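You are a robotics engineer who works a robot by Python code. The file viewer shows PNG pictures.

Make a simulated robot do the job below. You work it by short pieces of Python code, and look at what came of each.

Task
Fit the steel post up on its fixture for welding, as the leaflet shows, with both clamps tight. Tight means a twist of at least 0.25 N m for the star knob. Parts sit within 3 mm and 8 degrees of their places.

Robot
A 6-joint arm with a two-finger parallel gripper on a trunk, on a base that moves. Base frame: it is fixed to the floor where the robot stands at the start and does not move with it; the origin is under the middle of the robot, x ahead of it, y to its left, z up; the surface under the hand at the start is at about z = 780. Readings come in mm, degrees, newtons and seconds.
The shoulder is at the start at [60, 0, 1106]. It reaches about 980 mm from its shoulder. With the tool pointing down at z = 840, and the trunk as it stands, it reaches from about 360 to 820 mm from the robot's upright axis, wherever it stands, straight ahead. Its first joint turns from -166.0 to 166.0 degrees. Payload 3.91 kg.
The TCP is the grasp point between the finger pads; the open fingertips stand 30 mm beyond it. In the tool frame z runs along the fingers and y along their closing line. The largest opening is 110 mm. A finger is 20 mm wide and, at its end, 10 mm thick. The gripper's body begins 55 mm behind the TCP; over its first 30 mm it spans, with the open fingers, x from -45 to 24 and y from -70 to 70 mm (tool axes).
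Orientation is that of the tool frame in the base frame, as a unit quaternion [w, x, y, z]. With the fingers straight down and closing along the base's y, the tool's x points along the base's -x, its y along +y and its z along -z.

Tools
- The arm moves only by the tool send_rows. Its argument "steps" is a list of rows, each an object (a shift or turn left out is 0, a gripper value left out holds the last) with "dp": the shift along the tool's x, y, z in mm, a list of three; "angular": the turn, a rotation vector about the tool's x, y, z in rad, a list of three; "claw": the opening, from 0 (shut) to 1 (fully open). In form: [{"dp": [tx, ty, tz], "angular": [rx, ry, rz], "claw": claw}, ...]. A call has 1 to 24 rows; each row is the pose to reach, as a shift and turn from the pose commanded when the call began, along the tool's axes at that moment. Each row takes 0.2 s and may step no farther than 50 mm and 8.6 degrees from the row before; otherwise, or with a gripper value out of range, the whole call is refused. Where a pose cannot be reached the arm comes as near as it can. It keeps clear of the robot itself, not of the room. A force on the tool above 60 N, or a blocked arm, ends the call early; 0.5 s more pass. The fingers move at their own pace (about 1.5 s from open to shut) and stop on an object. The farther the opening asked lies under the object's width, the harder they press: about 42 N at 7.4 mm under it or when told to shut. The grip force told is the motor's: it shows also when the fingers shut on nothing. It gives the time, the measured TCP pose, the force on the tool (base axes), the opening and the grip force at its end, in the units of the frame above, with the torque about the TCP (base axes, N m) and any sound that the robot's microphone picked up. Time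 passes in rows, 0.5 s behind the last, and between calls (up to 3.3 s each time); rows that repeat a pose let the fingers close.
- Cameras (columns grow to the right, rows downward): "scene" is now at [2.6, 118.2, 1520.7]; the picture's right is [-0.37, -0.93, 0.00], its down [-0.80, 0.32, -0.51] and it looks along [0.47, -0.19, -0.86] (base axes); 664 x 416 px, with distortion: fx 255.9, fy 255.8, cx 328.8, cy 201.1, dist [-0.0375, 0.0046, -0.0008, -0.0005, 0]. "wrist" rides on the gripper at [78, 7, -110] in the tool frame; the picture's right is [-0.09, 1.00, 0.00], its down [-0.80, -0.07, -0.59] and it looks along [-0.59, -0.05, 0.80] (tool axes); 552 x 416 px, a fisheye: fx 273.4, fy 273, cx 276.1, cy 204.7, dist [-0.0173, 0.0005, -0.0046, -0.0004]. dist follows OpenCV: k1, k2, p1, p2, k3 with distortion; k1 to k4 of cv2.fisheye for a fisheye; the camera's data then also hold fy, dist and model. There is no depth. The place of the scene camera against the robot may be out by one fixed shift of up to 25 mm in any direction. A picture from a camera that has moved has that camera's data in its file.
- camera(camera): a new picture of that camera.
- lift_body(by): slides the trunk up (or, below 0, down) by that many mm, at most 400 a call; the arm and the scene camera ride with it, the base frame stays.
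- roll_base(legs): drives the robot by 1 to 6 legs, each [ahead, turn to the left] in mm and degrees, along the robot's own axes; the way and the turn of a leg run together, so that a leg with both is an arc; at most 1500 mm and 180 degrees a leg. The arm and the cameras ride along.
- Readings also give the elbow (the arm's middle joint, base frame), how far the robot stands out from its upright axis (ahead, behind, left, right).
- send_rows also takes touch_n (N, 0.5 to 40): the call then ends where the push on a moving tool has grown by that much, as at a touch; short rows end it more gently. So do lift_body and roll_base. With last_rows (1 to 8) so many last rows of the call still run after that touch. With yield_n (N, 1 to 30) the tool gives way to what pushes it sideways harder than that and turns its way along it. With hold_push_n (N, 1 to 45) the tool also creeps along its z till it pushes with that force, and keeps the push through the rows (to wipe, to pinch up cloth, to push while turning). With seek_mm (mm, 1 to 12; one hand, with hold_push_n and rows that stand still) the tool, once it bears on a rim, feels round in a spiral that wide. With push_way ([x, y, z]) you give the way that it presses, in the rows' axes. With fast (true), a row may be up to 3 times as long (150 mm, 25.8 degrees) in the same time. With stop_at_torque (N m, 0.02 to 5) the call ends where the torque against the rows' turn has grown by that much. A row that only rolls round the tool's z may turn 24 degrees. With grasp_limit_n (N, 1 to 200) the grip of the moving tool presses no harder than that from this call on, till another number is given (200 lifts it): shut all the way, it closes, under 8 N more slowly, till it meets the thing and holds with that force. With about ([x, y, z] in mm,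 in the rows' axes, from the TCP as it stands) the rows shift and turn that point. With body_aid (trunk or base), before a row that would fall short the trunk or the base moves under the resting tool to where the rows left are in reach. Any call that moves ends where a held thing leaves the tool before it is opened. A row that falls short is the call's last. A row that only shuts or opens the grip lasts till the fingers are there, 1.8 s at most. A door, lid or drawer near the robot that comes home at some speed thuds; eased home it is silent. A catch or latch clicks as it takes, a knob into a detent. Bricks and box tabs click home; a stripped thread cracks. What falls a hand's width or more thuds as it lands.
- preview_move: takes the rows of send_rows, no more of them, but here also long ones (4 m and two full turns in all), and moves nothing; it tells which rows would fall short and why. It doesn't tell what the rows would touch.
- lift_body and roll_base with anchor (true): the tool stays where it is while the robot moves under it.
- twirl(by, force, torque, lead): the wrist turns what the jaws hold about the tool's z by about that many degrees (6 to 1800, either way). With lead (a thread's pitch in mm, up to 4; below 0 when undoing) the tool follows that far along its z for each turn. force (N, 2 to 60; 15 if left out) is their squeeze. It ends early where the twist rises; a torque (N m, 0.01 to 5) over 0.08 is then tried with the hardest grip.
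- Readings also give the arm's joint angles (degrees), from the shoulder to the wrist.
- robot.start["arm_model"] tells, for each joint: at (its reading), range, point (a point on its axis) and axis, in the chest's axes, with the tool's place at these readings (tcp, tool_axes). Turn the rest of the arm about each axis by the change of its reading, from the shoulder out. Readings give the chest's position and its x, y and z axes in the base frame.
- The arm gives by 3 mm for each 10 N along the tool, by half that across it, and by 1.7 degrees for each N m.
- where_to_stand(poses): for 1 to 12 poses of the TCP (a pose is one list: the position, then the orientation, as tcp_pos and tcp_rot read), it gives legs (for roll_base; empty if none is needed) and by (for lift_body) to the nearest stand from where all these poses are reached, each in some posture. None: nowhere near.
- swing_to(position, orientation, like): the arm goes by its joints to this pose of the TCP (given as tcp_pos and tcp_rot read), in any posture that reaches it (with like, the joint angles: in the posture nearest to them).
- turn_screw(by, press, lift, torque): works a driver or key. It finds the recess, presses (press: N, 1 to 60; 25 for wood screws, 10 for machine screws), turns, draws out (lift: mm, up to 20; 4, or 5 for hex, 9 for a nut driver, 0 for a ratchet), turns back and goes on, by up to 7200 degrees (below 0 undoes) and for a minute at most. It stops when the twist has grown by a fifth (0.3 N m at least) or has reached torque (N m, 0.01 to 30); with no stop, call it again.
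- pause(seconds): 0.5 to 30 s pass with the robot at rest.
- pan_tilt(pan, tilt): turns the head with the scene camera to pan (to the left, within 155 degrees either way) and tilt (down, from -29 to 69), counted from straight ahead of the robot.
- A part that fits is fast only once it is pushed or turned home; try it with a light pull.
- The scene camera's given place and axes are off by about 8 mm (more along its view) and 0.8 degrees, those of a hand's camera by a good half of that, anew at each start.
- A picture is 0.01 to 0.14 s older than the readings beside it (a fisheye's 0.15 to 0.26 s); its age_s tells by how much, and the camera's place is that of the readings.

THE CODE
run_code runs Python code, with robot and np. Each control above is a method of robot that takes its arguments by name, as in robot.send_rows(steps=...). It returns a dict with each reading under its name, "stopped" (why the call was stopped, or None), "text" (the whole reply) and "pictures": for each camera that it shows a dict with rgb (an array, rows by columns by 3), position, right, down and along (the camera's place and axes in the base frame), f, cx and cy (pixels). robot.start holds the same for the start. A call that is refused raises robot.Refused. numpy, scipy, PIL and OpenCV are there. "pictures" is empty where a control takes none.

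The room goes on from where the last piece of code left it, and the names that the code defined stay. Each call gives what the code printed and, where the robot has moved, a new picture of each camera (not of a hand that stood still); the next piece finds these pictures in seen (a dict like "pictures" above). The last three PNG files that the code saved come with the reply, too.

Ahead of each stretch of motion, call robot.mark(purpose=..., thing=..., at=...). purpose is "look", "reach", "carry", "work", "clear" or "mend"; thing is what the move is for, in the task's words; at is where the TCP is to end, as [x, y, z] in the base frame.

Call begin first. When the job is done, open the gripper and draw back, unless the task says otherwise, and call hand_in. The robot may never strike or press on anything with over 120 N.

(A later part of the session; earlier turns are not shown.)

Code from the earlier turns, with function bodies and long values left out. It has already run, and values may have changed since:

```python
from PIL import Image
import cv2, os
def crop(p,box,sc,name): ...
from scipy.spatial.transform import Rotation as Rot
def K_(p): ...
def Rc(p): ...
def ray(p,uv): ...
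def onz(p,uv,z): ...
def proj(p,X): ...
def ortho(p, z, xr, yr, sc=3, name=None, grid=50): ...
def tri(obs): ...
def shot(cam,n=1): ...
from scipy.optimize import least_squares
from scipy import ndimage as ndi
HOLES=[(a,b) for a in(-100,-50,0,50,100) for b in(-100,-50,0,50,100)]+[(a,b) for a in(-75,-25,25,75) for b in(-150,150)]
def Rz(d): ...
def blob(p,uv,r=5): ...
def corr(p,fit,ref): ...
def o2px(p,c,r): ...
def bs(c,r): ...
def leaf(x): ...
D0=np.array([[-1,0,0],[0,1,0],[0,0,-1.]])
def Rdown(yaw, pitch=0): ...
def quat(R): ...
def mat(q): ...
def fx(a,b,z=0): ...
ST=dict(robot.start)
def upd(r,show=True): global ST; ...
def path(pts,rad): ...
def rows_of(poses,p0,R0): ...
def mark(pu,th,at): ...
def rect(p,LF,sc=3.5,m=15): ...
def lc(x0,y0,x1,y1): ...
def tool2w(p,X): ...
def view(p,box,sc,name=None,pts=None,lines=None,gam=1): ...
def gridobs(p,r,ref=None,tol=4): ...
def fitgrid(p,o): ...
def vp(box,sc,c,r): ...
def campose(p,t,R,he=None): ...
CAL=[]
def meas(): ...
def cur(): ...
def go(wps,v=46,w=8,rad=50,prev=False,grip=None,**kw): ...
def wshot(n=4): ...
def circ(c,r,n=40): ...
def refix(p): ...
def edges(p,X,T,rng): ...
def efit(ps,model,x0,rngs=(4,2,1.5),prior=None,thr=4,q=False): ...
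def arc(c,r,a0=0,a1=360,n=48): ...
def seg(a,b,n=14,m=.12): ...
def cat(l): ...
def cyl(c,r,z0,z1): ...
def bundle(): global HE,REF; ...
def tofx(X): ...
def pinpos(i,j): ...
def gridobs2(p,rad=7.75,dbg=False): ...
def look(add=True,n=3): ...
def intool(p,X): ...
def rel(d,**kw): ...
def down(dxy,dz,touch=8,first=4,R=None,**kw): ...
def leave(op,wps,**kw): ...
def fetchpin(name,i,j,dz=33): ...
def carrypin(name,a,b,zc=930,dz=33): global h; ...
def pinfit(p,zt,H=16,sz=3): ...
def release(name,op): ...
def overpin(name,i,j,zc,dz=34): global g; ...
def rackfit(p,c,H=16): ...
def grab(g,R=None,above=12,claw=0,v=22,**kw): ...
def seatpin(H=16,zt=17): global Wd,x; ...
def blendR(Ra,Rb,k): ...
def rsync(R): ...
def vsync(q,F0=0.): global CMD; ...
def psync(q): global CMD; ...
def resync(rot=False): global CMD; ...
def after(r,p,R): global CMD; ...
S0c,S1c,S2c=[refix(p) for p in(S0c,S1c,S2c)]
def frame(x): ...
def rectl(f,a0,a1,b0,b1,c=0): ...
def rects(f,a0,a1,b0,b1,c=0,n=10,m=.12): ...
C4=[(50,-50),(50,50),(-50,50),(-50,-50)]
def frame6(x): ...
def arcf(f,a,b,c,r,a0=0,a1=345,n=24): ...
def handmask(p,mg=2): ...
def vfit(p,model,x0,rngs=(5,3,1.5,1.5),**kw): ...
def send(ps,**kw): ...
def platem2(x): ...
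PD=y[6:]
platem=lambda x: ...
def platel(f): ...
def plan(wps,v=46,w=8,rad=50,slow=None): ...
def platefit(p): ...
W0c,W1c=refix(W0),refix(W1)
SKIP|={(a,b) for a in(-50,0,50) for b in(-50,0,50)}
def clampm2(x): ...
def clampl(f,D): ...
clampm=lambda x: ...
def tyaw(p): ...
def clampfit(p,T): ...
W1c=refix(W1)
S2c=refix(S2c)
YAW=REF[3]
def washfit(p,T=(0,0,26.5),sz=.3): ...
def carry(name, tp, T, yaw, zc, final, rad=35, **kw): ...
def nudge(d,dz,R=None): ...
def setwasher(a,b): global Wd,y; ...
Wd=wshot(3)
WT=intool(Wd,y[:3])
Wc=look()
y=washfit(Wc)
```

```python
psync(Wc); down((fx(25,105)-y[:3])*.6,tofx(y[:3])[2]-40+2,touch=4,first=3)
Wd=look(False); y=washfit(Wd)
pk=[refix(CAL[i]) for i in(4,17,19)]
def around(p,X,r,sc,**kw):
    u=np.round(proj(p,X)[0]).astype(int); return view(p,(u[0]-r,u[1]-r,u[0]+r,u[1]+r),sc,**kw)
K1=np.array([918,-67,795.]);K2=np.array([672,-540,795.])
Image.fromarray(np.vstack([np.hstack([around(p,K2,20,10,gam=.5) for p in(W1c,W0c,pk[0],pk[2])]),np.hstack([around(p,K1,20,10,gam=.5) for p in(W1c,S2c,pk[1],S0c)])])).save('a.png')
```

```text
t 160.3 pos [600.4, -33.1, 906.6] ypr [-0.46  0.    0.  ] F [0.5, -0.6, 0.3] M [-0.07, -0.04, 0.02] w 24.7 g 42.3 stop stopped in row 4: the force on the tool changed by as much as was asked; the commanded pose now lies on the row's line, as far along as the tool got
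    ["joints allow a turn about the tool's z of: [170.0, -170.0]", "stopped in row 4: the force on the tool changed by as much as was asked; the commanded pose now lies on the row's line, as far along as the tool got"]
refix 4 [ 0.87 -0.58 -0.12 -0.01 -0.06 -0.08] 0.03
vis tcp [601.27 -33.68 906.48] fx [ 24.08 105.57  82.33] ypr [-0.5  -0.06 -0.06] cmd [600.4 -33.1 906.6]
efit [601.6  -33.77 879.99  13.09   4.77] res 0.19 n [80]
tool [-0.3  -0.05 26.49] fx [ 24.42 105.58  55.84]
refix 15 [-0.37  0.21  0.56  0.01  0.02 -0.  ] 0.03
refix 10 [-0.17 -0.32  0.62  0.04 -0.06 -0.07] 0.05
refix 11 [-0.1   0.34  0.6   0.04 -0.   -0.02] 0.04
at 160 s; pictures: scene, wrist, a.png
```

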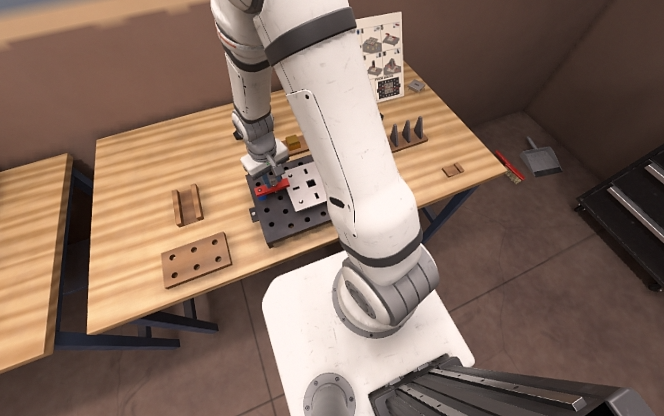

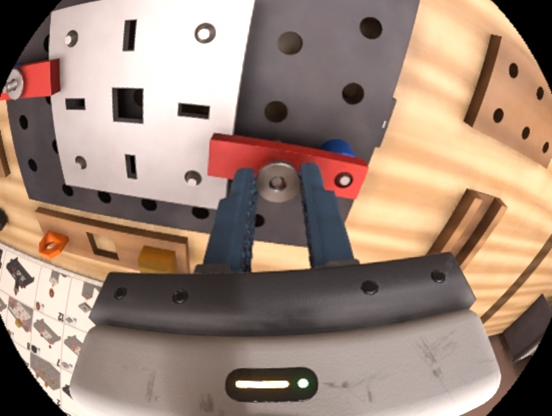

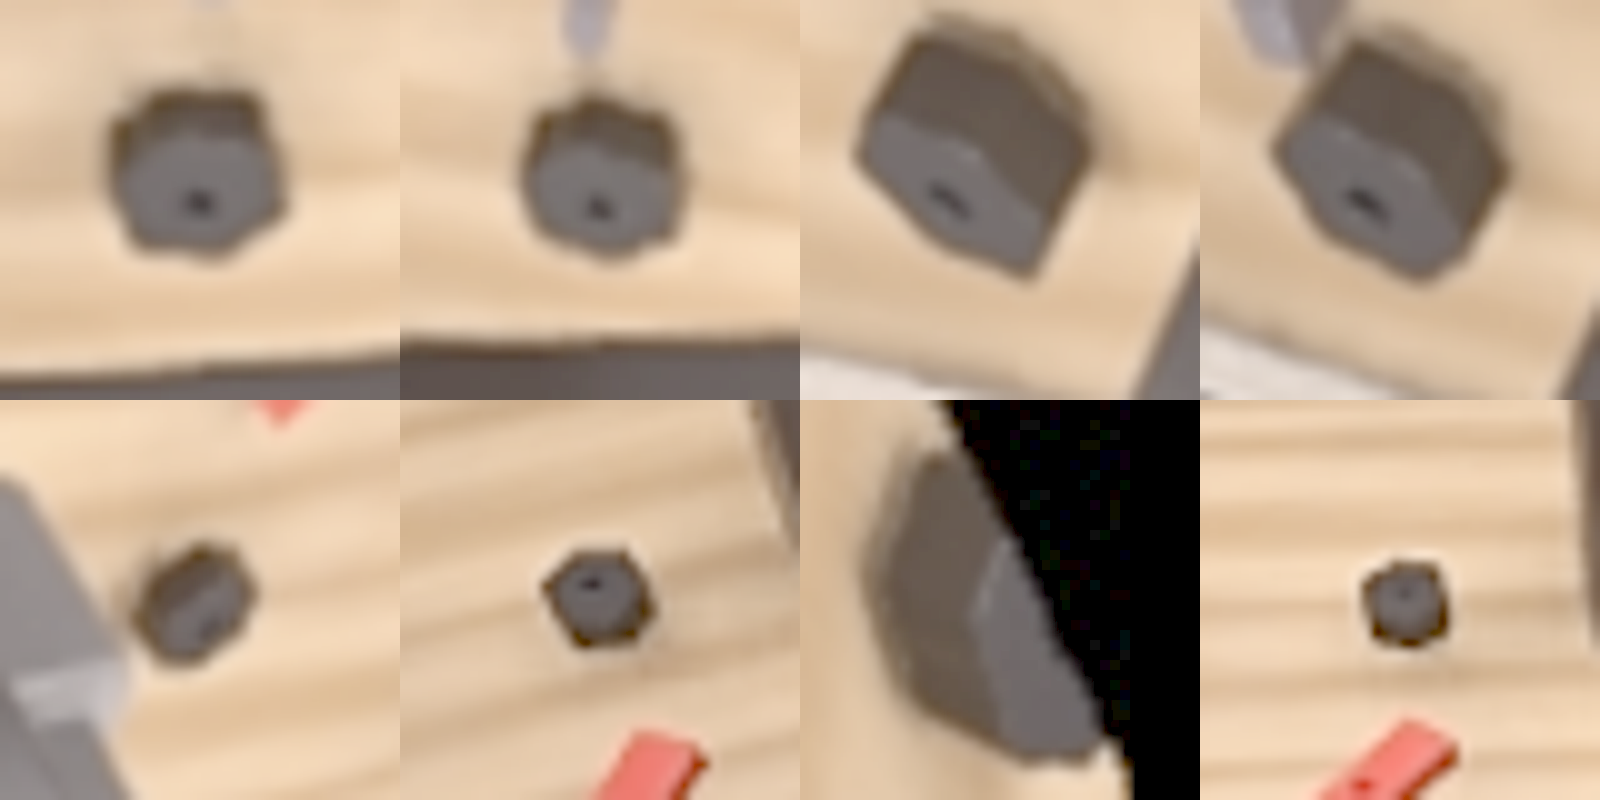

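```python
Wd=look(False); y=washfit(Wd)
view(Wd,(240,150,320,215),12,'a.png',lines=[circ(y[:3],y[3]),circ(y[:3],y[4]),circ(fx(25,105,52),3)])
def sweep(d,push=3,ks=(.3,.6,.9,1.1,1.2,1.2)):
    p,R=cur(); d=np.array([d[0],d[1],0.]); return send([(p+d*k,R,None) for k in ks],hold_push_n=push)
psync(Wd); sweep(fx(25,105)-y[:3],2.5)
Wd=look(False); y=washfit(Wd)
if tofx(y[:3])[2]<54.8:
    psync(Wd); rel([0,0,-(tofx(y[:3])[2]-40+2)],v=5,touch_n=4); Wd=look(False); y=washfit(Wd)
```

```text
refix 4 [ 0.87 -0.58 -0.11 -0.   -0.05 -0.08] 0.04
vis tcp [601.27 -33.68 906.49] fx [ 24.08 105.58  82.34] ypr [-0.5  -0.05 -0.06] cmd [600.4 -33.1 906.6]
efit [601.6  -33.77 880.    13.08   4.75] res 0.19 n [81]
tool [-0.3  -0.06 26.49] fx [ 24.42 105.58  55.85]
t 161.8 pos [602.2, -33.6, 906.5] ypr [-0.46 -0.11  0.  ] F [1.4, -2.0, 1.4] M [-0.04, -0.1, -0.04] w 24.7 g 41.8 stop None
    ["joints allow a turn about the tool's z of: [170.0, -170.0]"]
refix 5 [-0.94 -0.5  -0.55  0.    0.06 -0.07] 0.02
vis tcp [601.26 -34.1  905.95] fx [ 24.19 105.17  81.79] ypr [-0.48 -0.01 -0.06] cmd [602.2 -33.6 906.5]
efit [601.58 -34.12 879.46  13.11   4.75] res 0.23 n [82]
tool [-0.31  0.01 26.49] fx [ 24.5  105.24  55.31]
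at 162 s; pictures: scene, wrist, a.png
```

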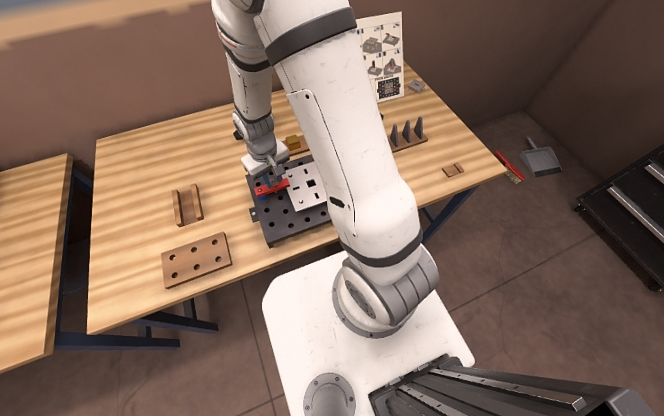

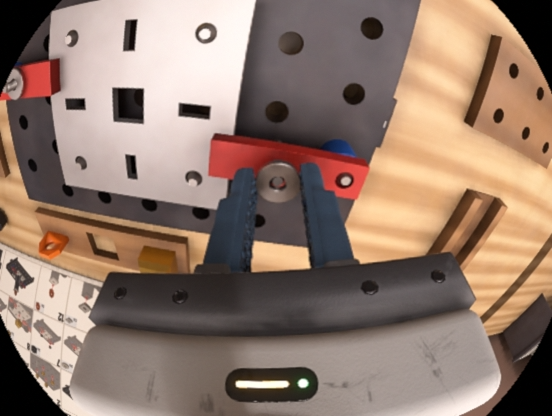

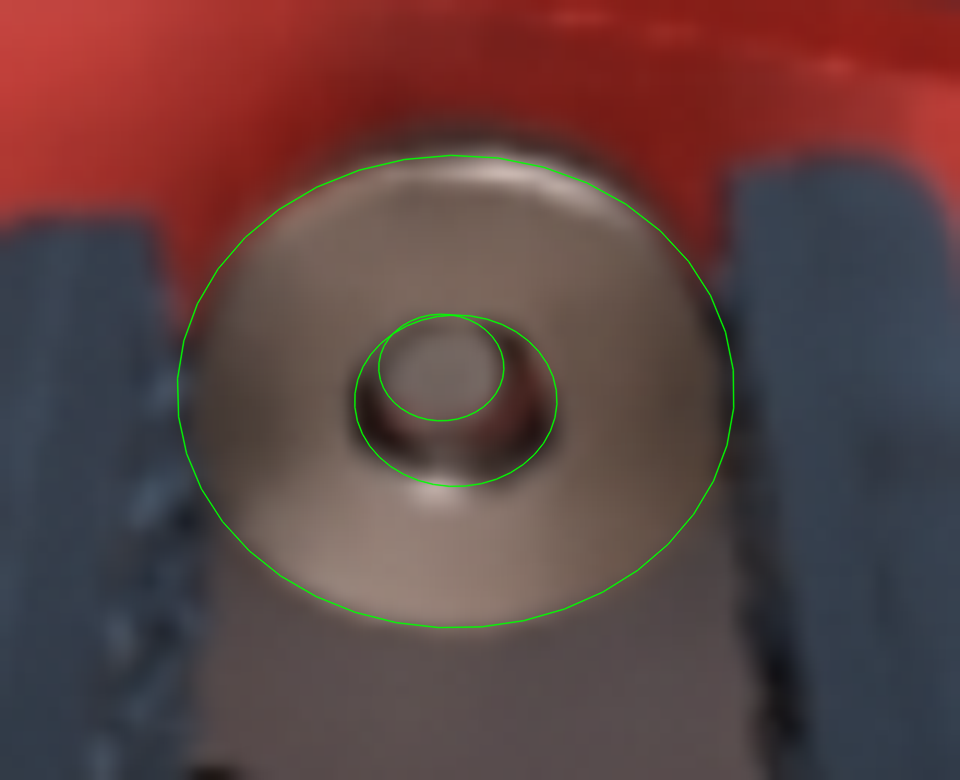

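```python
psync(Wd); down([.4,-.45],tofx(y[:3])[2]-40+2,touch=6,first=.2)
Wd=look(False); y=washfit(Wd)
view(Wd,(240,150,320,215),10,'a.png',lines=[circ(y[:3],y[3]),circ(y[:3],y[4]),circ(fx(25,105,52),3)]);
def aro(p,X,r,sc,c,rr): u=np.round(proj(p,X)[0]).astype(int); return vp((u[0]-r,u[1]-r),sc,c,rr)
print(tri([(W1c,aro(W1c,K2,20,10,199,203)),(W0c,aro(W0c,K2,20,10,199,207)),(pk[0],aro(pk[0],K2,20,10,149,201)),(pk[2],aro(pk[2],K2,20,10,165,205))]))
print(tri([(W1c,aro(W1c,K1,20,10,208,229)),(S2c,aro(S2c,K1,20,10,191,183)),(S0c,aro(S0c,K1,20,10,205,192))]))
```

```text
t 163.6 pos [602.1, -34.9, 891.9] ypr [-0.46  0.    0.  ] F [1.2, 0.5, 0.8] M [0.0, -0.04, 0.02] w 24.7 g 42.6 stop stopped in row 5: the force on the tool changed by as much as was asked; the commanded pose now lies on the row's line, as far along as the tool got
    ["joints allow a turn about the tool's z of: [170.0, -170.0]", "stopped in row 5: the force on the tool changed by as much as was asked; the commanded pose now lies on the row's line, as far along as the tool got"]
few holes 2
efit [602.48 -34.8  865.42  13.13   4.97] res 0.11 n [73]
tool [-0.41  0.11 26.48] fx [ 25.56 104.84  41.26]
(array([ 662.43, -538.53,  803.09]), [array([ 0.1, -0.1]), array([-0.2,  0. ]), array([-0.,  0.]), array([ 0., -0.])])
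(array([920.45, -67.8 , 801.75]), [array([-0.1, -0.4]), array([0.2, 0.1]), array([-0.2, -0.4])])
at 164 s; pictures: scene, wrist, a.png
```

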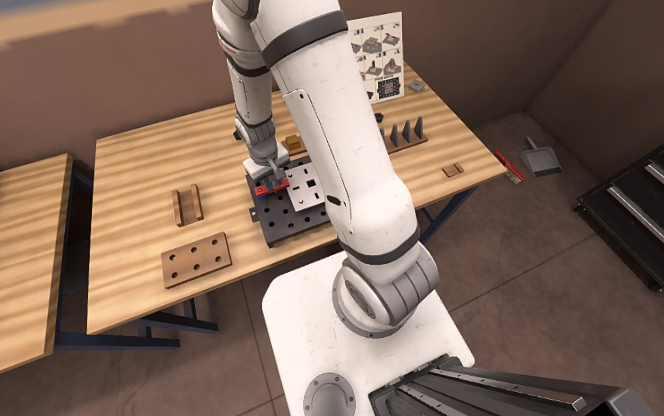

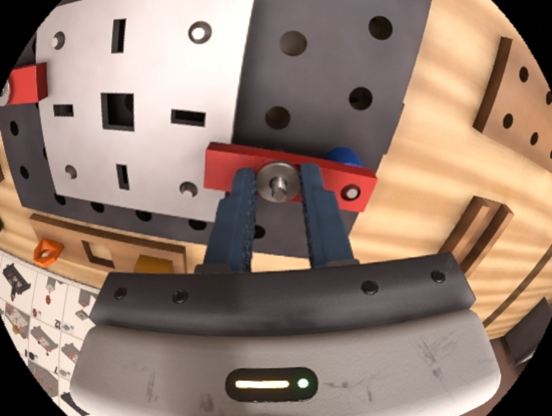

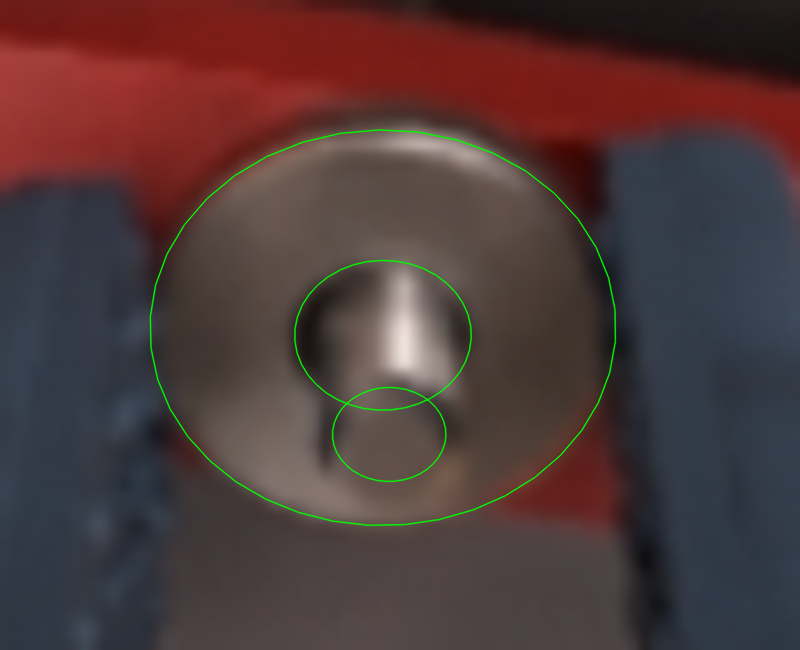

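```python
pt=refix(CAL[18])
def boxl(f,w,z0,z1): return [rectl(f,-w,w,-w,w,z0),rectl(f,-w,w,-w,w,z1)]+[np.linspace(f(a,b,z0),f(a,b,z1),10) for a in(-w,w) for b in(-w,w)]
TU=np.array([905,-168,780,-16.]); ls=boxl(frame(TU),22,0,150)
view(pt,(0,225,115,345),7,'a.png',lines=ls,gam=.55)
Image.fromarray(np.hstack([view(S2c,(225,82,290,147),11,lines=ls,gam=.55),view(S0c,(272,45,337,110),11,lines=ls,gam=.55)])).save('b.png')
```

```text
refix 10 [-0.16 -0.16  0.09  0.06  0.03  0.05] 0.04
at 164 s; pictures: a.png, b.png
```

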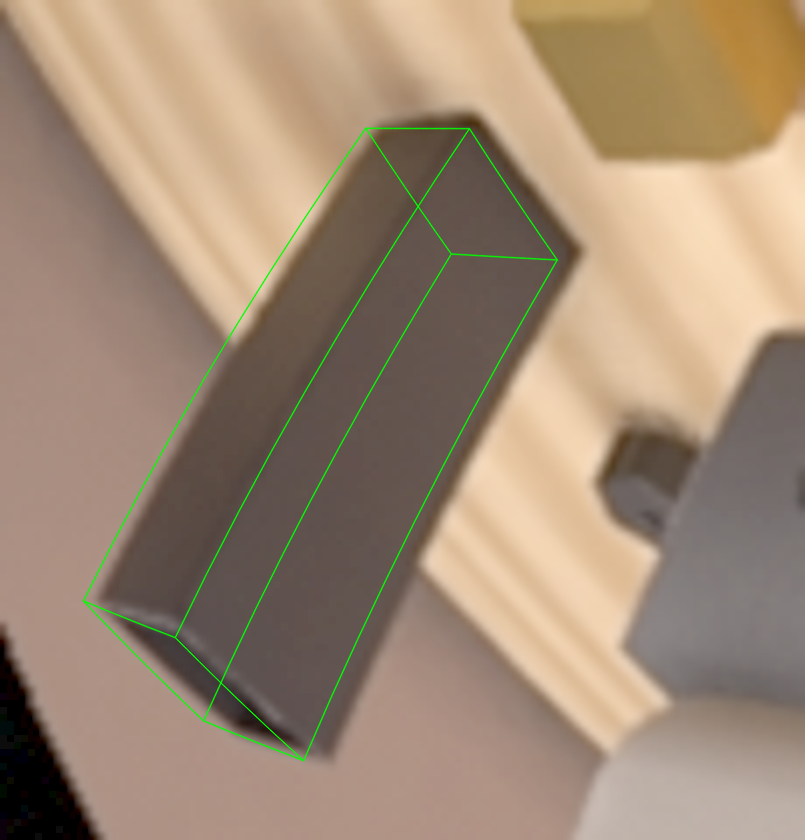

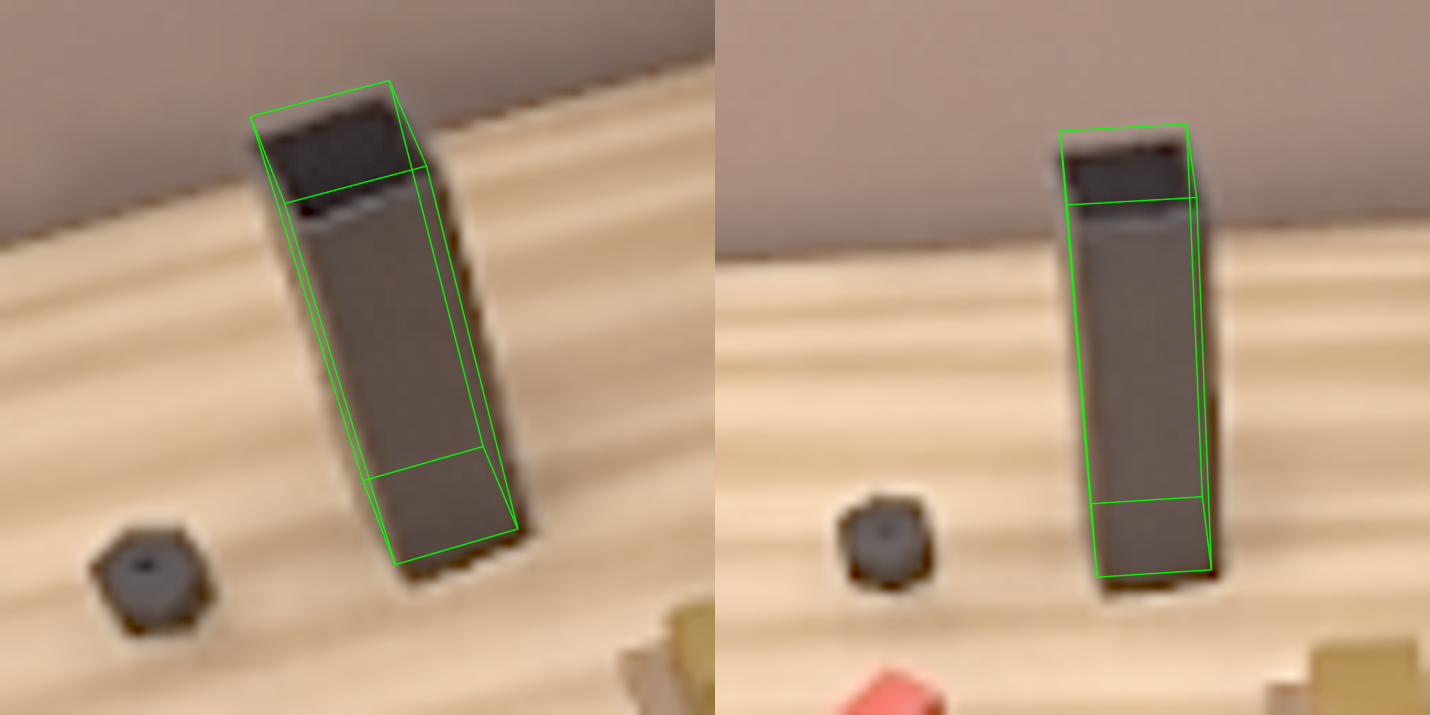

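```python
ob=[(pt,(0,225),7,[((1,-1,0),(378,122)),((-1,-1,0),(476,111)),((-1,1,0),(584,251)),((1,-1,1),(100,598)),((-1,1,1),(330,762))]),
(S2c,(225,82),11,[((1,1,1),(245,140)),((1,-1,1),(388,92)),((-1,-1,1),(443,175)),((-1,1,0),(412,586)),((-1,-1,0),(536,538))]),
(S0c,(272,45),11,[((1,1,1),(1054-715,152)),((1,-1,1),(1186-715,138)),((-1,1,0),(1103-715,596)),((-1,-1,0),(1224-715,581))])]
s_=least_squares(lambda x:np.concatenate([proj(p,frame([x[0],x[1],779.3,x[2]])(c[0]*x[3],c[1]*x[3],c[2]*x[4]))[0]-vp(b,sc,*u) for p,b,sc,l in ob for c,u in l]),[900,-168,-20,22,150]); print(s_.x,np.abs(s_.fun).max()); TU=s_.x
q=release('left washer',38)
K1=np.array([920.8,-67.8,803.]);K2=np.array([662.4,-538.5,803.])
g=K1+[0,0,12]; mark('reach','left star knob',g); p,R=cur()
wps=[([p[0],p[1],945],None,38),([830,-20,945],Rdown(-90),56),([g[0],g[1],925],Rdown(-100),56),([g[0],g[1],850],None,56)]
go(wps,prev=True)
go(wps,rad=40,w=14,fast=True)
```

```text
[ 897.11 -166.57   -9.67   23.31  149.1 ] 0.8188990272906267
t 164.2 pos [602.2, -35.0, 891.9] ypr [-0.46  0.    0.  ] F [-0.3, -0.5, 0.8] M [-0.03, 0.0, 0.0] w 37.8 g 0.0 stop None
    ['mean force: [0.12, -0.28, 0.45]', "joints allow a turn about the tool's z of: [170.0, -170.0]"]
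    meas-cmd [ 0.1 -0.1  0. ] [ 0.    0.02 -0.15]
few holes 3
20 every row is in reach
t 167.6 pos [920.9, -67.1, 848.4] ypr [-99.82  -0.32   0.03] F [0.2, -0.9, -0.7] M [0.01, -0.02, 0.01] w 55.9 g 0.2 stop None
    ["joints allow a turn about the tool's z of: [70.0, -270.0]"]
    meas-cmd [ 0.1  0.7 -1.6] [-0.32  0.03  0.18]
at 168 s; pictures: scene, wrist
```

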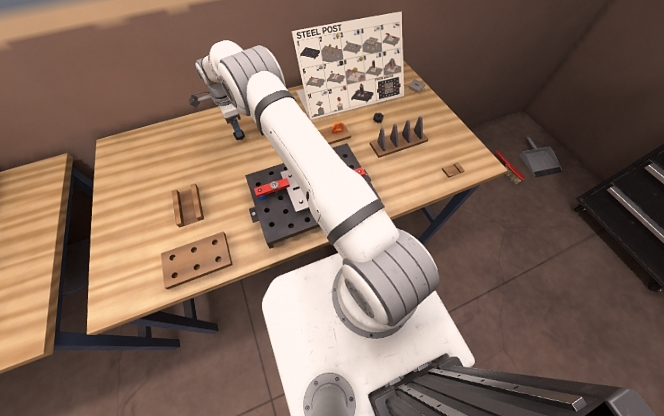

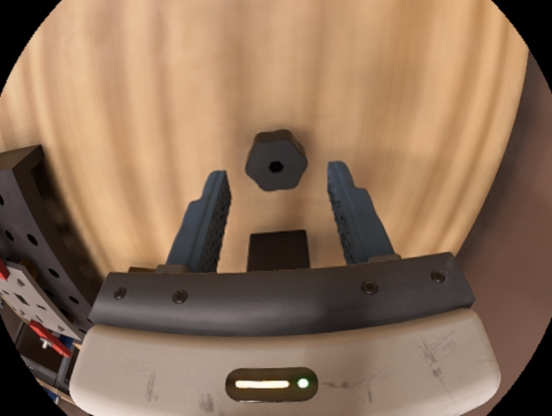

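```python
Wc=look()
view(Wc,(210,105,350,225),8,'a.png',lines=[circ(K1,20),circ(K1,4)],gam=.5);
ortho(Wc,803,(890,950),(-98,-38),12,'b.png',10);
```

```text
few holes 2
at 168 s; pictures: a.png, b.png
```

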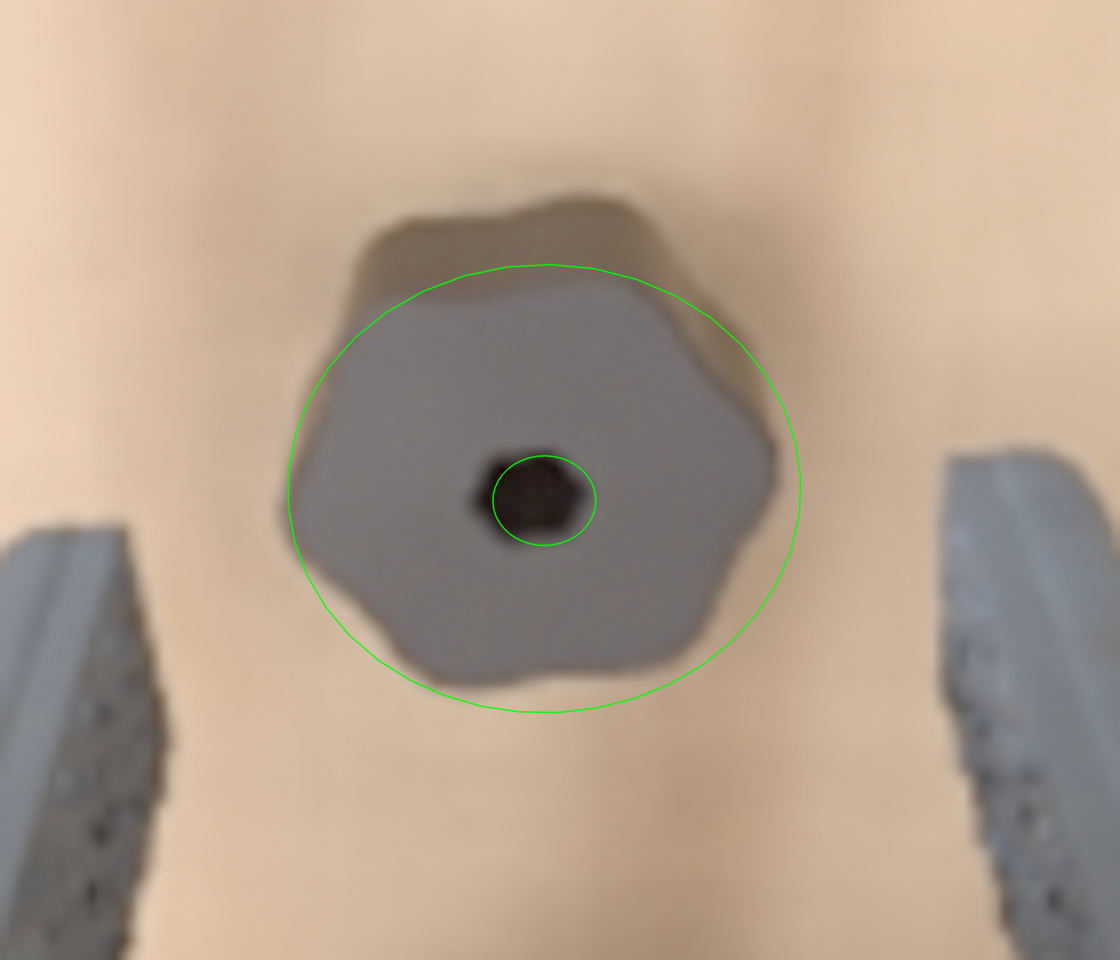

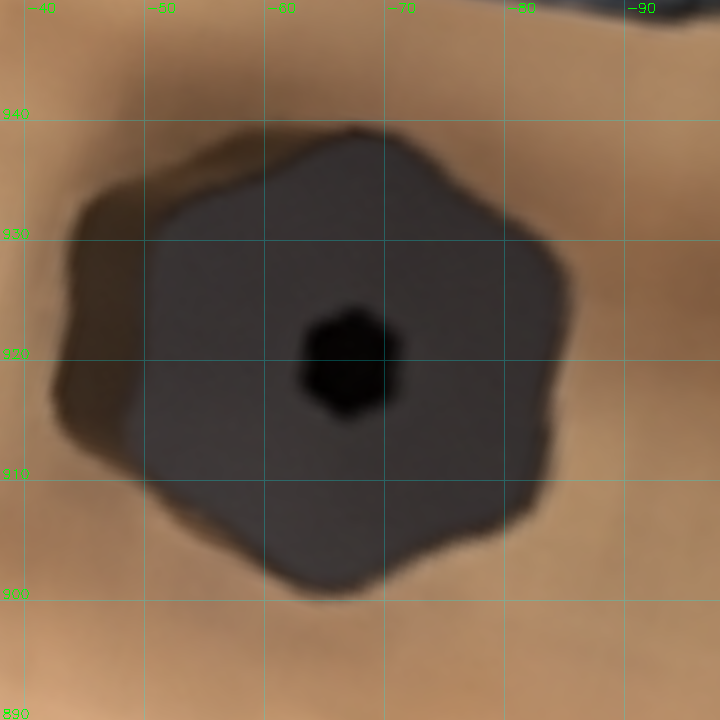

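```python
def star(c,ph,r0,a,b=0,a0=0,a1=357,n=120):
    t=np.radians(np.linspace(a0,a1,n)); f=lambda t:(r0+a*np.cos(6*(t-np.radians(ph)))+b*np.cos(12*(t-np.radians(ph))))[:,None]*np.c_[np.cos(t),np.sin(t),0*t]
    X=f(t); T=f(t+1e-3)-X; return np.array(c,float)+X,T/np.linalg.norm(T,axis=1,keepdims=True)
yw=tyaw(Wc)
y=vfit(Wc,lambda x:cat([star(x[:3],x[3],x[4],x[5],x[6],yw-95,yw+95),star(x[:3],x[3],x[7],.25,n=40),star(x[:3]-[0,0,x[8]],x[3],x[4],x[5],x[6],yw+140,yw+220,50)]),[919.6,-67,803,-5,18.1,1.1,.1,4.2,20],(3,2,1.5),prior=[9,9,.01,9,1,1,1,1,5])
view(Wc,(210,105,350,225),7,'a.png',lines=[star(y[:3],*y[3:7])[0],star(y[:3]-[0,0,y[8]],*y[3:7])[0]],gam=.5); KD=y[4:]
psync(Wc); g=y[:3]+[0,0,13]
go([([g[0],g[1],838],Rdown(y[3]-120),50),(g,None,50)],v=5,rad=3,touch_n=5)
assert not ST['stopped']
send([(*cur(),0)])
Wd=wshot(3)
def knobfit(p,T=(0,0,13),sz=.3,ph=None,rngs=(4,2,1.5)):
    yw=tyaw(p); ph=yw if ph is None else ph
    m=lambda x:cat([star(x[:3],x[3],*KD[:3],yw-80,yw+80,80),star(x[:3],x[3],KD[3],.25,n=60),star(x[:3]-[0,0,KD[4]],x[3],*KD[:3],yw+135,yw+225,50)])
    y=vfit(p,m,[*tool2w(p,T),ph],rngs,prior=[9,9,sz,9],thr=2); print('tool',intool(p,y[:3]),'fx',tofx(y[:3])); return y
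def knobl(y): return [star(y[:3],y[3],*KD[:3])[0],star(y[:3]-[0,0,KD[4]],y[3],*KD[:3])[0],circ(y[:3],KD[3])]
y=knobfit(Wd,sz=3); view(Wd,(210,120,350,240),7,'b.png',lines=knobl(y),gam=.5);
```

```text
efit [919.81 -67.06 803.    -6.82  18.46   1.15   0.01   4.27  16.97] res 0.02 n [210]
t 169.8 pos [919.0, -66.7, 815.5] ypr [-126.92    0.      0.  ] F [0.5, -0.3, 0.4] M [0.0, 0.02, 0.06] w 49.7 g 0.0 stop None
    ["joints allow a turn about the tool's z of: [40.0, -290.0]"]
    meas-cmd [-0.81  0.36 -0.5 ] [ 0.   0.  -0.1]
t 170.6 pos [919.8, -65.4, 816.3] ypr [-126.92    0.05   -0.1 ] F [-0.2, 0.6, 1.9] M [0.01, 0.02, 0.01] w 38.8 g 41.9 stop None
    ['mean force: [-0.2, 0.28, 0.35]', "joints allow a turn about the tool's z of: [40.0, -290.0]"]
    meas-cmd [0.56 1.41 0.65] [ 0.1   0.05 -0.07]
efit [ 919.42  -65.71  803.93 -125.96] res 0.23 n [173]
tool [-0.48 -0.09 12.37] fx [338.61 163.18 -20.22]
at 171 s; pictures: scene, wrist, a.png, b.png
```

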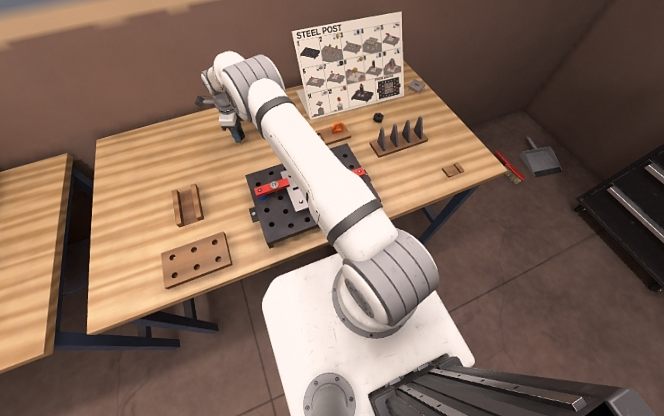

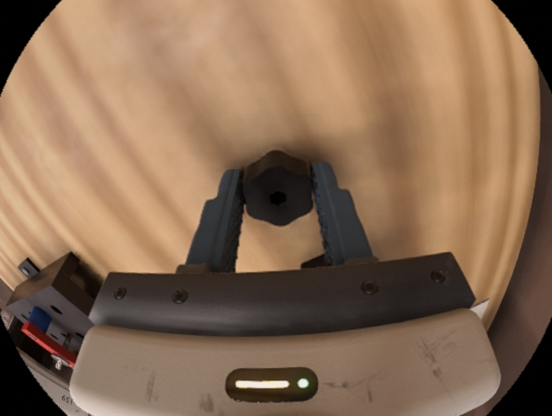

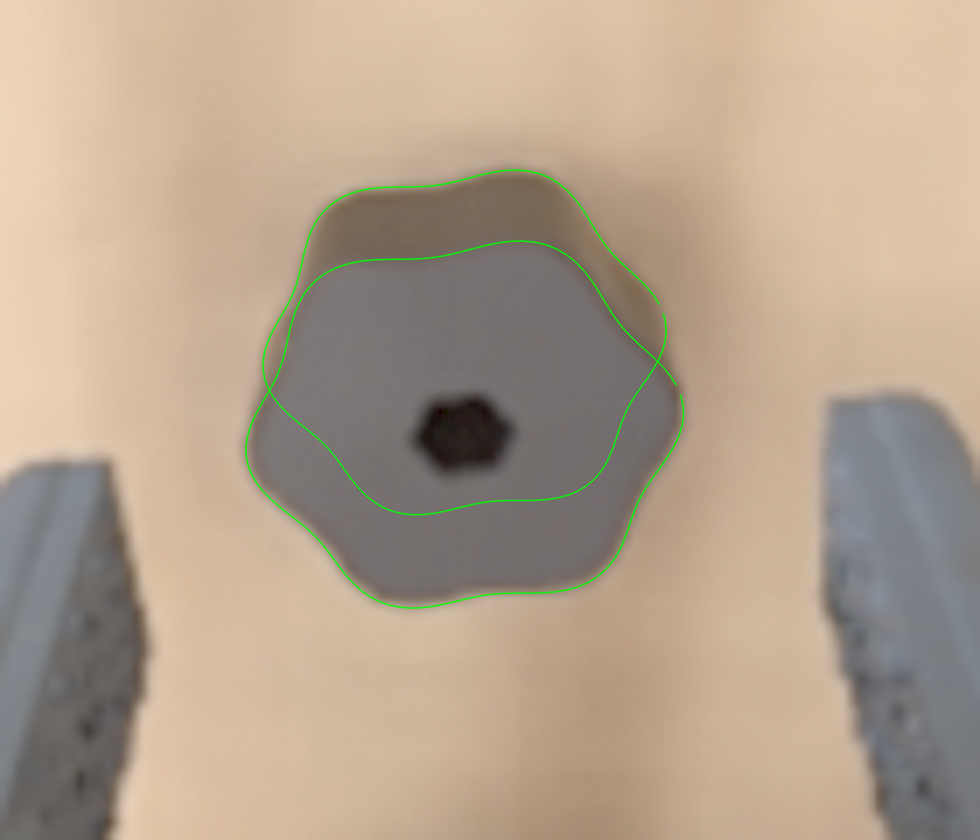

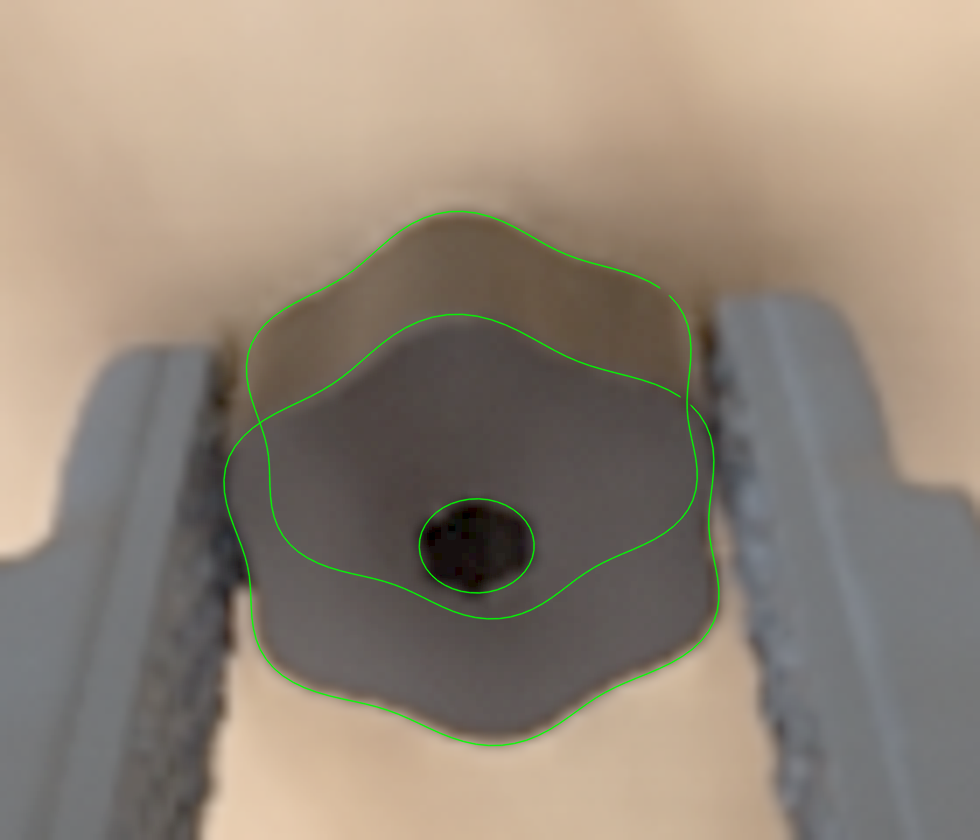

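```python
def rows_of(poses,p0,R0):
    rows=[]; last=np.zeros(3)
    for p,R,c in poses:
        v=Rot.from_matrix(R0.T@R).as_rotvec(); n=np.linalg.norm(v)
        if n>1e-6: v=min([v*(n+2*np.pi*k)/n for k in(-1,0,1)],key=lambda u:np.linalg.norm(u-last))
        last=v; d={'dp':(R0.T@(p-p0)).tolist(),'angular':v.tolist()}
        if c is not None: d['claw']=float(c)/110
        rows.append(d)
    return rows
KT=intool(Wd,y[:3]); R=Rdown(150); t=fx(25,105,52+6+24.3)-R@KT; p,_=cur()
mark('carry','left star knob',t-[0,0,8])
wps=[(p+[0,0,35],),([p[0]-25,p[1]+45,945],Rdown(-115)),([790,-15,955],Rdown(-20)),([680,-25,955],Rdown(80)),([t[0],t[1],950],R),(t,)]
print(len(plan(wps,46,22,35)))
go(wps,rad=35,w=22,fast=True)
```

```text
20
t 175.0 pos [603.4, -35.3, 919.0] ypr [150.09   0.14   0.08] F [-0.3, -1.1, -0.2] M [0.02, 0.01, -0.02] w 38.8 g 41.8 stop None
    ["joints allow a turn about the tool's z of: [320.0, -20.0]"]
    meas-cmd [ 1.04 -0.49  0.18] [-0.14 -0.08  0.09]
at 175 s; pictures: scene, wrist
```

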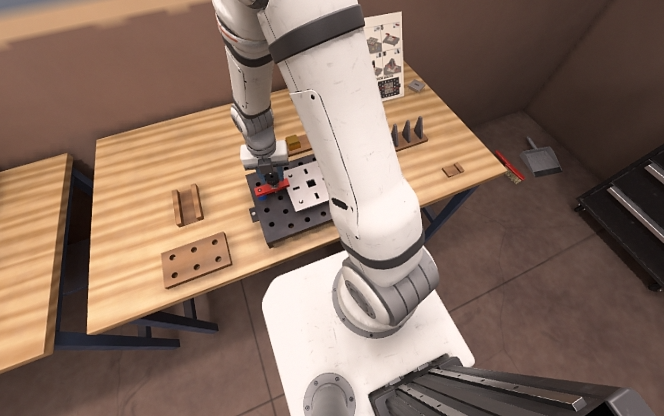

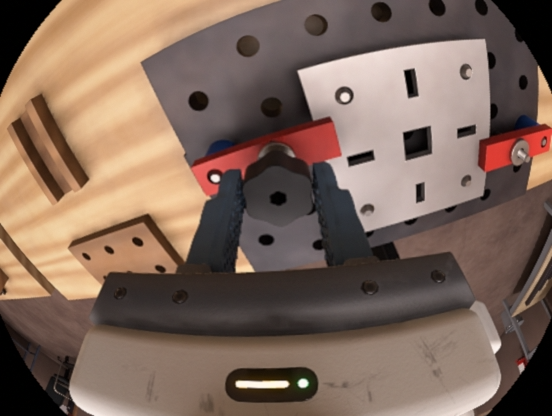

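```python
Wc=look(); y=knobfit(Wc,KT); print(ST['joint angles'])
view(Wc,(200,110,360,240),7,'a.png',lines=knobl(y)+[circ(fx(25,105,40),13),circ(fx(25,105,52),3)],gam=.6);
```

```text
refix 4 [-1.   -0.26  0.41  0.04  0.15 -0.08] 0.04
vis tcp [602.4  -35.56 919.41] fx [ 25.69 104.08  95.26] ypr [150.03  -0.07   0.16] cmd [603.09 -35.15 918.95]
efit [602.01 -35.42 907.46 150.87] res 0.24 n [171]
tool [-0.4   0.04 11.96] fx [ 25.27 104.11  83.31]
[-15.7, 27.3, 0.0, 127.7, -0.3, 24.9, -150.8]
at 175 s; pictures: a.png
```

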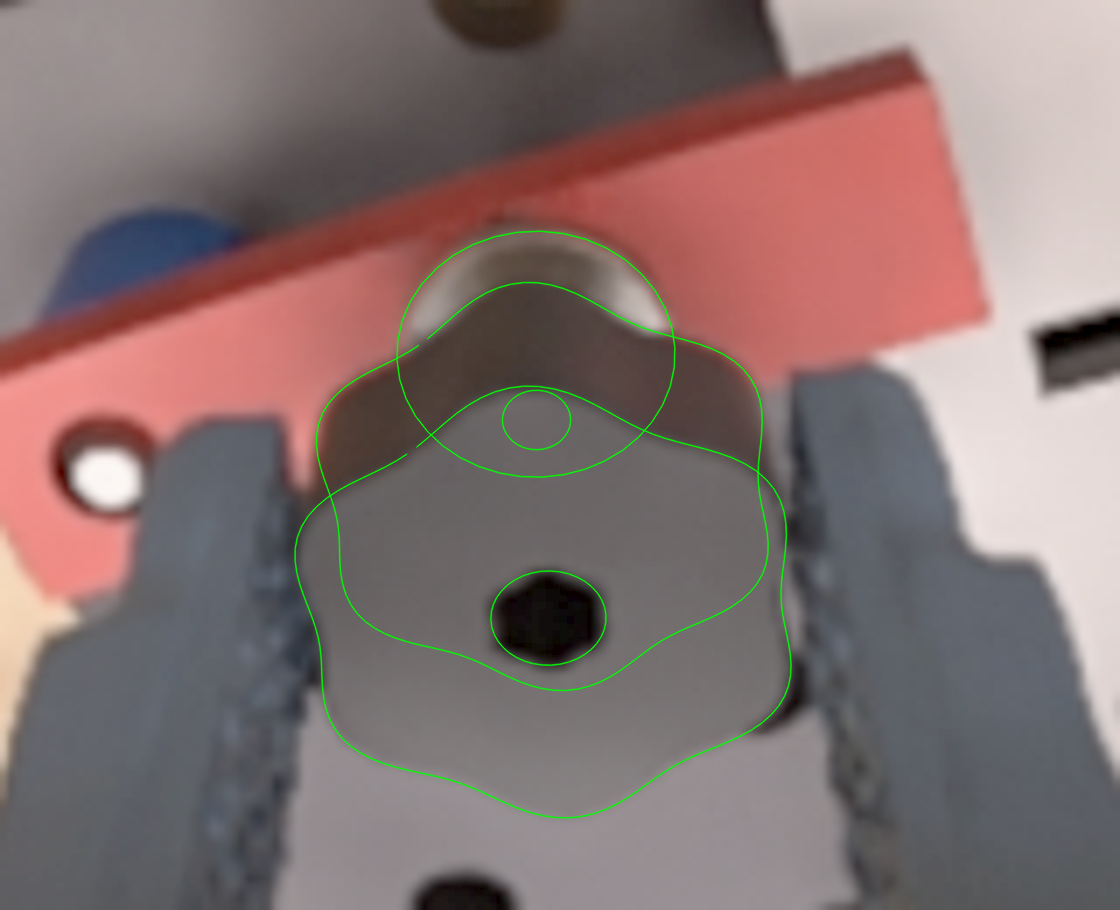

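```python
POL=[0]
def edges(p,X,T,rng):
    u=proj(p,X); t=proj(p,X+T*.1)-u; t/=np.linalg.norm(t,axis=1,keepdims=True); n=np.c_[-t[:,1],t[:,0]]
    s=np.arange(-rng-1,rng+1.01,.125); Q=(u[:,None]+n[:,None]*s[None,:,None]).astype(np.float32)
    v=cv2.remap(p['rgb'].astype(np.float32),Q[...,0],Q[...,1],cv2.INTER_CUBIC)
    G=ndi.gaussian_filter1d(v,4,axis=1,order=1)*8
    g=np.linalg.norm(G,axis=2) if not POL[0] else POL[0]*G.sum(2)/1.73
    g[:,:8]=0; g[:,-8:]=0
    k=g.argmax(1); return u+n*s[k][:,None],n,g.max(1)*((k>8)&(k<len(s)-9))
_g2=gridobs2
def gridobs2(p):
    POL[0]=1
    try: return _g2(p,7.9)
    finally: POL[0]=0
CAL.pop(); Wc=look(); print([o[0] for o in Wc['obs']]); y=knobfit(Wc,KT)
e=(fx(25,105)-y[:3])[:2]; assert np.linalg.norm(e)<1.5
psync(Wc); down(e*.6,14,touch=4,first=2)
Wd=look(False); y=knobfit(Wd,KT)
```

```text
refix 7 [-1.03 -0.44  0.6   0.07  0.11 -0.09] 0.08
vis tcp [602.37 -35.74 919.6 ] fx [ 25.7  103.91  95.45] ypr [150.01  -0.04   0.11] cmd [603.09 -35.15 918.95]
[(-100, -100), (50, 100), (100, 50), (100, 100), (-75, 150), (25, -150), (75, 150)]
efit [602.02 -35.61 907.71 150.8 ] res 0.13 n [172]
tool [-0.35  0.04 11.89] fx [ 25.34 103.93  83.56]
t 176.3 pos [602.5, -35.9, 914.2] ypr [149.98   0.11  -0.03] F [1.5, 0.7, 0.2] M [0.08, -0.04, 0.02] w 38.8 g 42.2 stop stopped in row 4: the force on the tool changed by as much as was asked; the commanded pose now lies on the row's line, as far along as the tool got
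    ["joints allow a turn about the tool's z of: [320.0, -20.0]", "stopped in row 4: the force on the tool changed by as much as was asked; the commanded pose now lies on the row's line, as far along as the tool got"]
few holes 3
efit [602.4  -35.86 902.58 150.93] res 0.23 n [163]
tool [-0.14  0.03 11.62] fx [ 25.77 103.79  78.42]
at 176 s; pictures: scene, wrist
```

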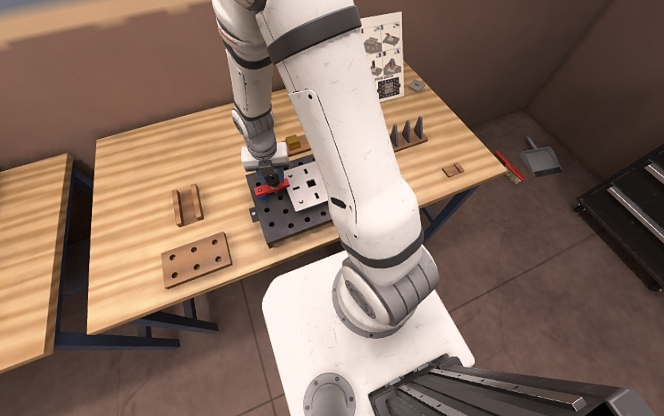

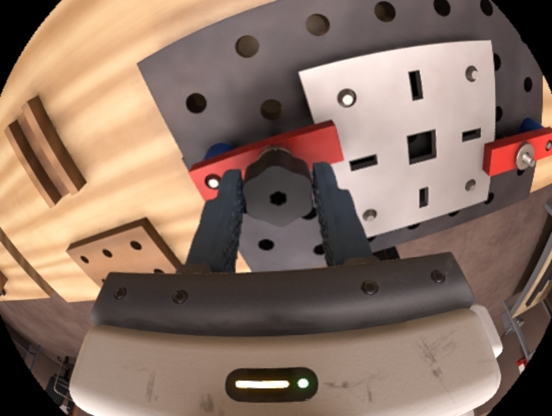

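```python
pq=refix(CAL[19]); PLF=vfit(pq,platem,[*fx(-.6,-.7,24),YAW-.3,0,0],(3,2,1.5),prior=[9,9,.1,9,.02,.02]); print(tofx(PLF[:3]),PLF[3]-YAW)
def feats(hide=()):
    f=frame6(PLF); r,c,s0,s1,sw,e=PD; SL=[(s0,s1,-sw,sw),(-s1,-s0,-sw,sw),(-sw,sw,s0,s1),(-sw,sw,-s1,-s0)]
    H=cat([arc(fx(a,b),7.9,0,345,24) for a,b in HOLES if (a,b) not in SKIP])
    Pf=cat([arcf(f,*q,0,r,n=16) for q in C4]+([] if 'c' in hide else [rects(f,-c,c,-c,c)])+[rects(f,*s,0,5,.25) for i,s in enumerate(SL) if i not in hide])
    return H,Pf
HIDE=set(); OCC=[(-77,77,-77,77,15,25),(10,40,60,166,23,37),(-40,-10,-166,-60,23,37),(10,40,135,165,0,24),(-40,-10,-165,-135,0,24)]
def occluded(p,X,boxes):
    o=tofx(p['position']); Y=tofx(X); d=o-Y; bad=np.zeros(len(X),bool)
    for b in boxes:
        lo,hi=np.array(b[0::2]),np.array(b[1::2]); t0=(lo-Y)/d; t1=(hi-Y)/d
        a=np.minimum(t0,t1).max(1); c=np.maximum(t0,t1).min(1); bad|=(a<c)&(c>0)&(a<1)
    return bad
def look2(n=3,held=None,dbg=None):
    p=wshot(n); H,Pf=feats(HIDE); m=handmask(p)
    if held is not None: cv2.fillConvexPoly(m,cv2.convexHull(np.round(proj(p,tool2w(p,[(a,b,c) for a in held[:2] for b in held[2:4] for c in held[4:]]))).astype(np.int32)),1)
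    X,T=cat([H,Pf]); bad=np.r_[occluded(p,H[0],OCC),occluded(p,Pf[0],OCC[1:])]
    u=np.round(proj(p,X)).astype(int); k=(m[np.clip(u[:,1],0,415),np.clip(u[:,0],0,551)]==0)&~bad; X,T=X[k],T[k]
    mk=lambda d:campose(p,p['tcp']+d[:3],Rot.from_rotvec(np.radians(d[3:])).as_matrix()@p['R']); d=np.zeros(6)
    for rng in(4,2.5,1.5):
        POL[0]=1; e,nn,g=edges(mk(d),X,T,rng); POL[0]=0
        s_=least_squares(lambda d:np.r_[((proj(mk(d),X)-e)*nn).sum(1)*(g>3),d[:3]*.2,d[3:]*3],d,loss='soft_l1',f_scale=.5); d=s_.x
    q=mk(d); print('look2 n',int((g>3).sum()),'res',np.median(np.abs(s_.fun)).round(2),'d',d,'fx',tofx(q['tcp']),'ypr',Rot.from_matrix(q['R']@D0.T).as_euler('ZYX',degrees=True))
    if dbg: view(q,(0,0,552,280),2.8,dbg,pts=X[::3])
    return q
KH=(-22,22,-22,22,10,37)
Wd=look2(held=KH,dbg='a.png'); y=knobfit(Wd,KT)
```

```text
refix 11 [-0.1   0.34  0.6   0.04 -0.   -0.02] 0.04
efit [ 547.5  -129.33  848.89  -16.43    0.      0.  ] res 0.23 n [213]
[-1.   -1.24 24.74] -0.305795048791758
look2 n 444 res 0.36 d [-0.98 -0.32 -0.29  0.22 -0.17  0.  ] fx [ 25.03 103.2   89.76] ypr [149.97   0.18  -0.33]
efit [601.52 -36.16 902.35 151.12] res 0.24 n [164]
tool [-0.06  0.01 11.56] fx [ 25.02 103.26  78.19]
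at 176 s; pictures: a.png
```

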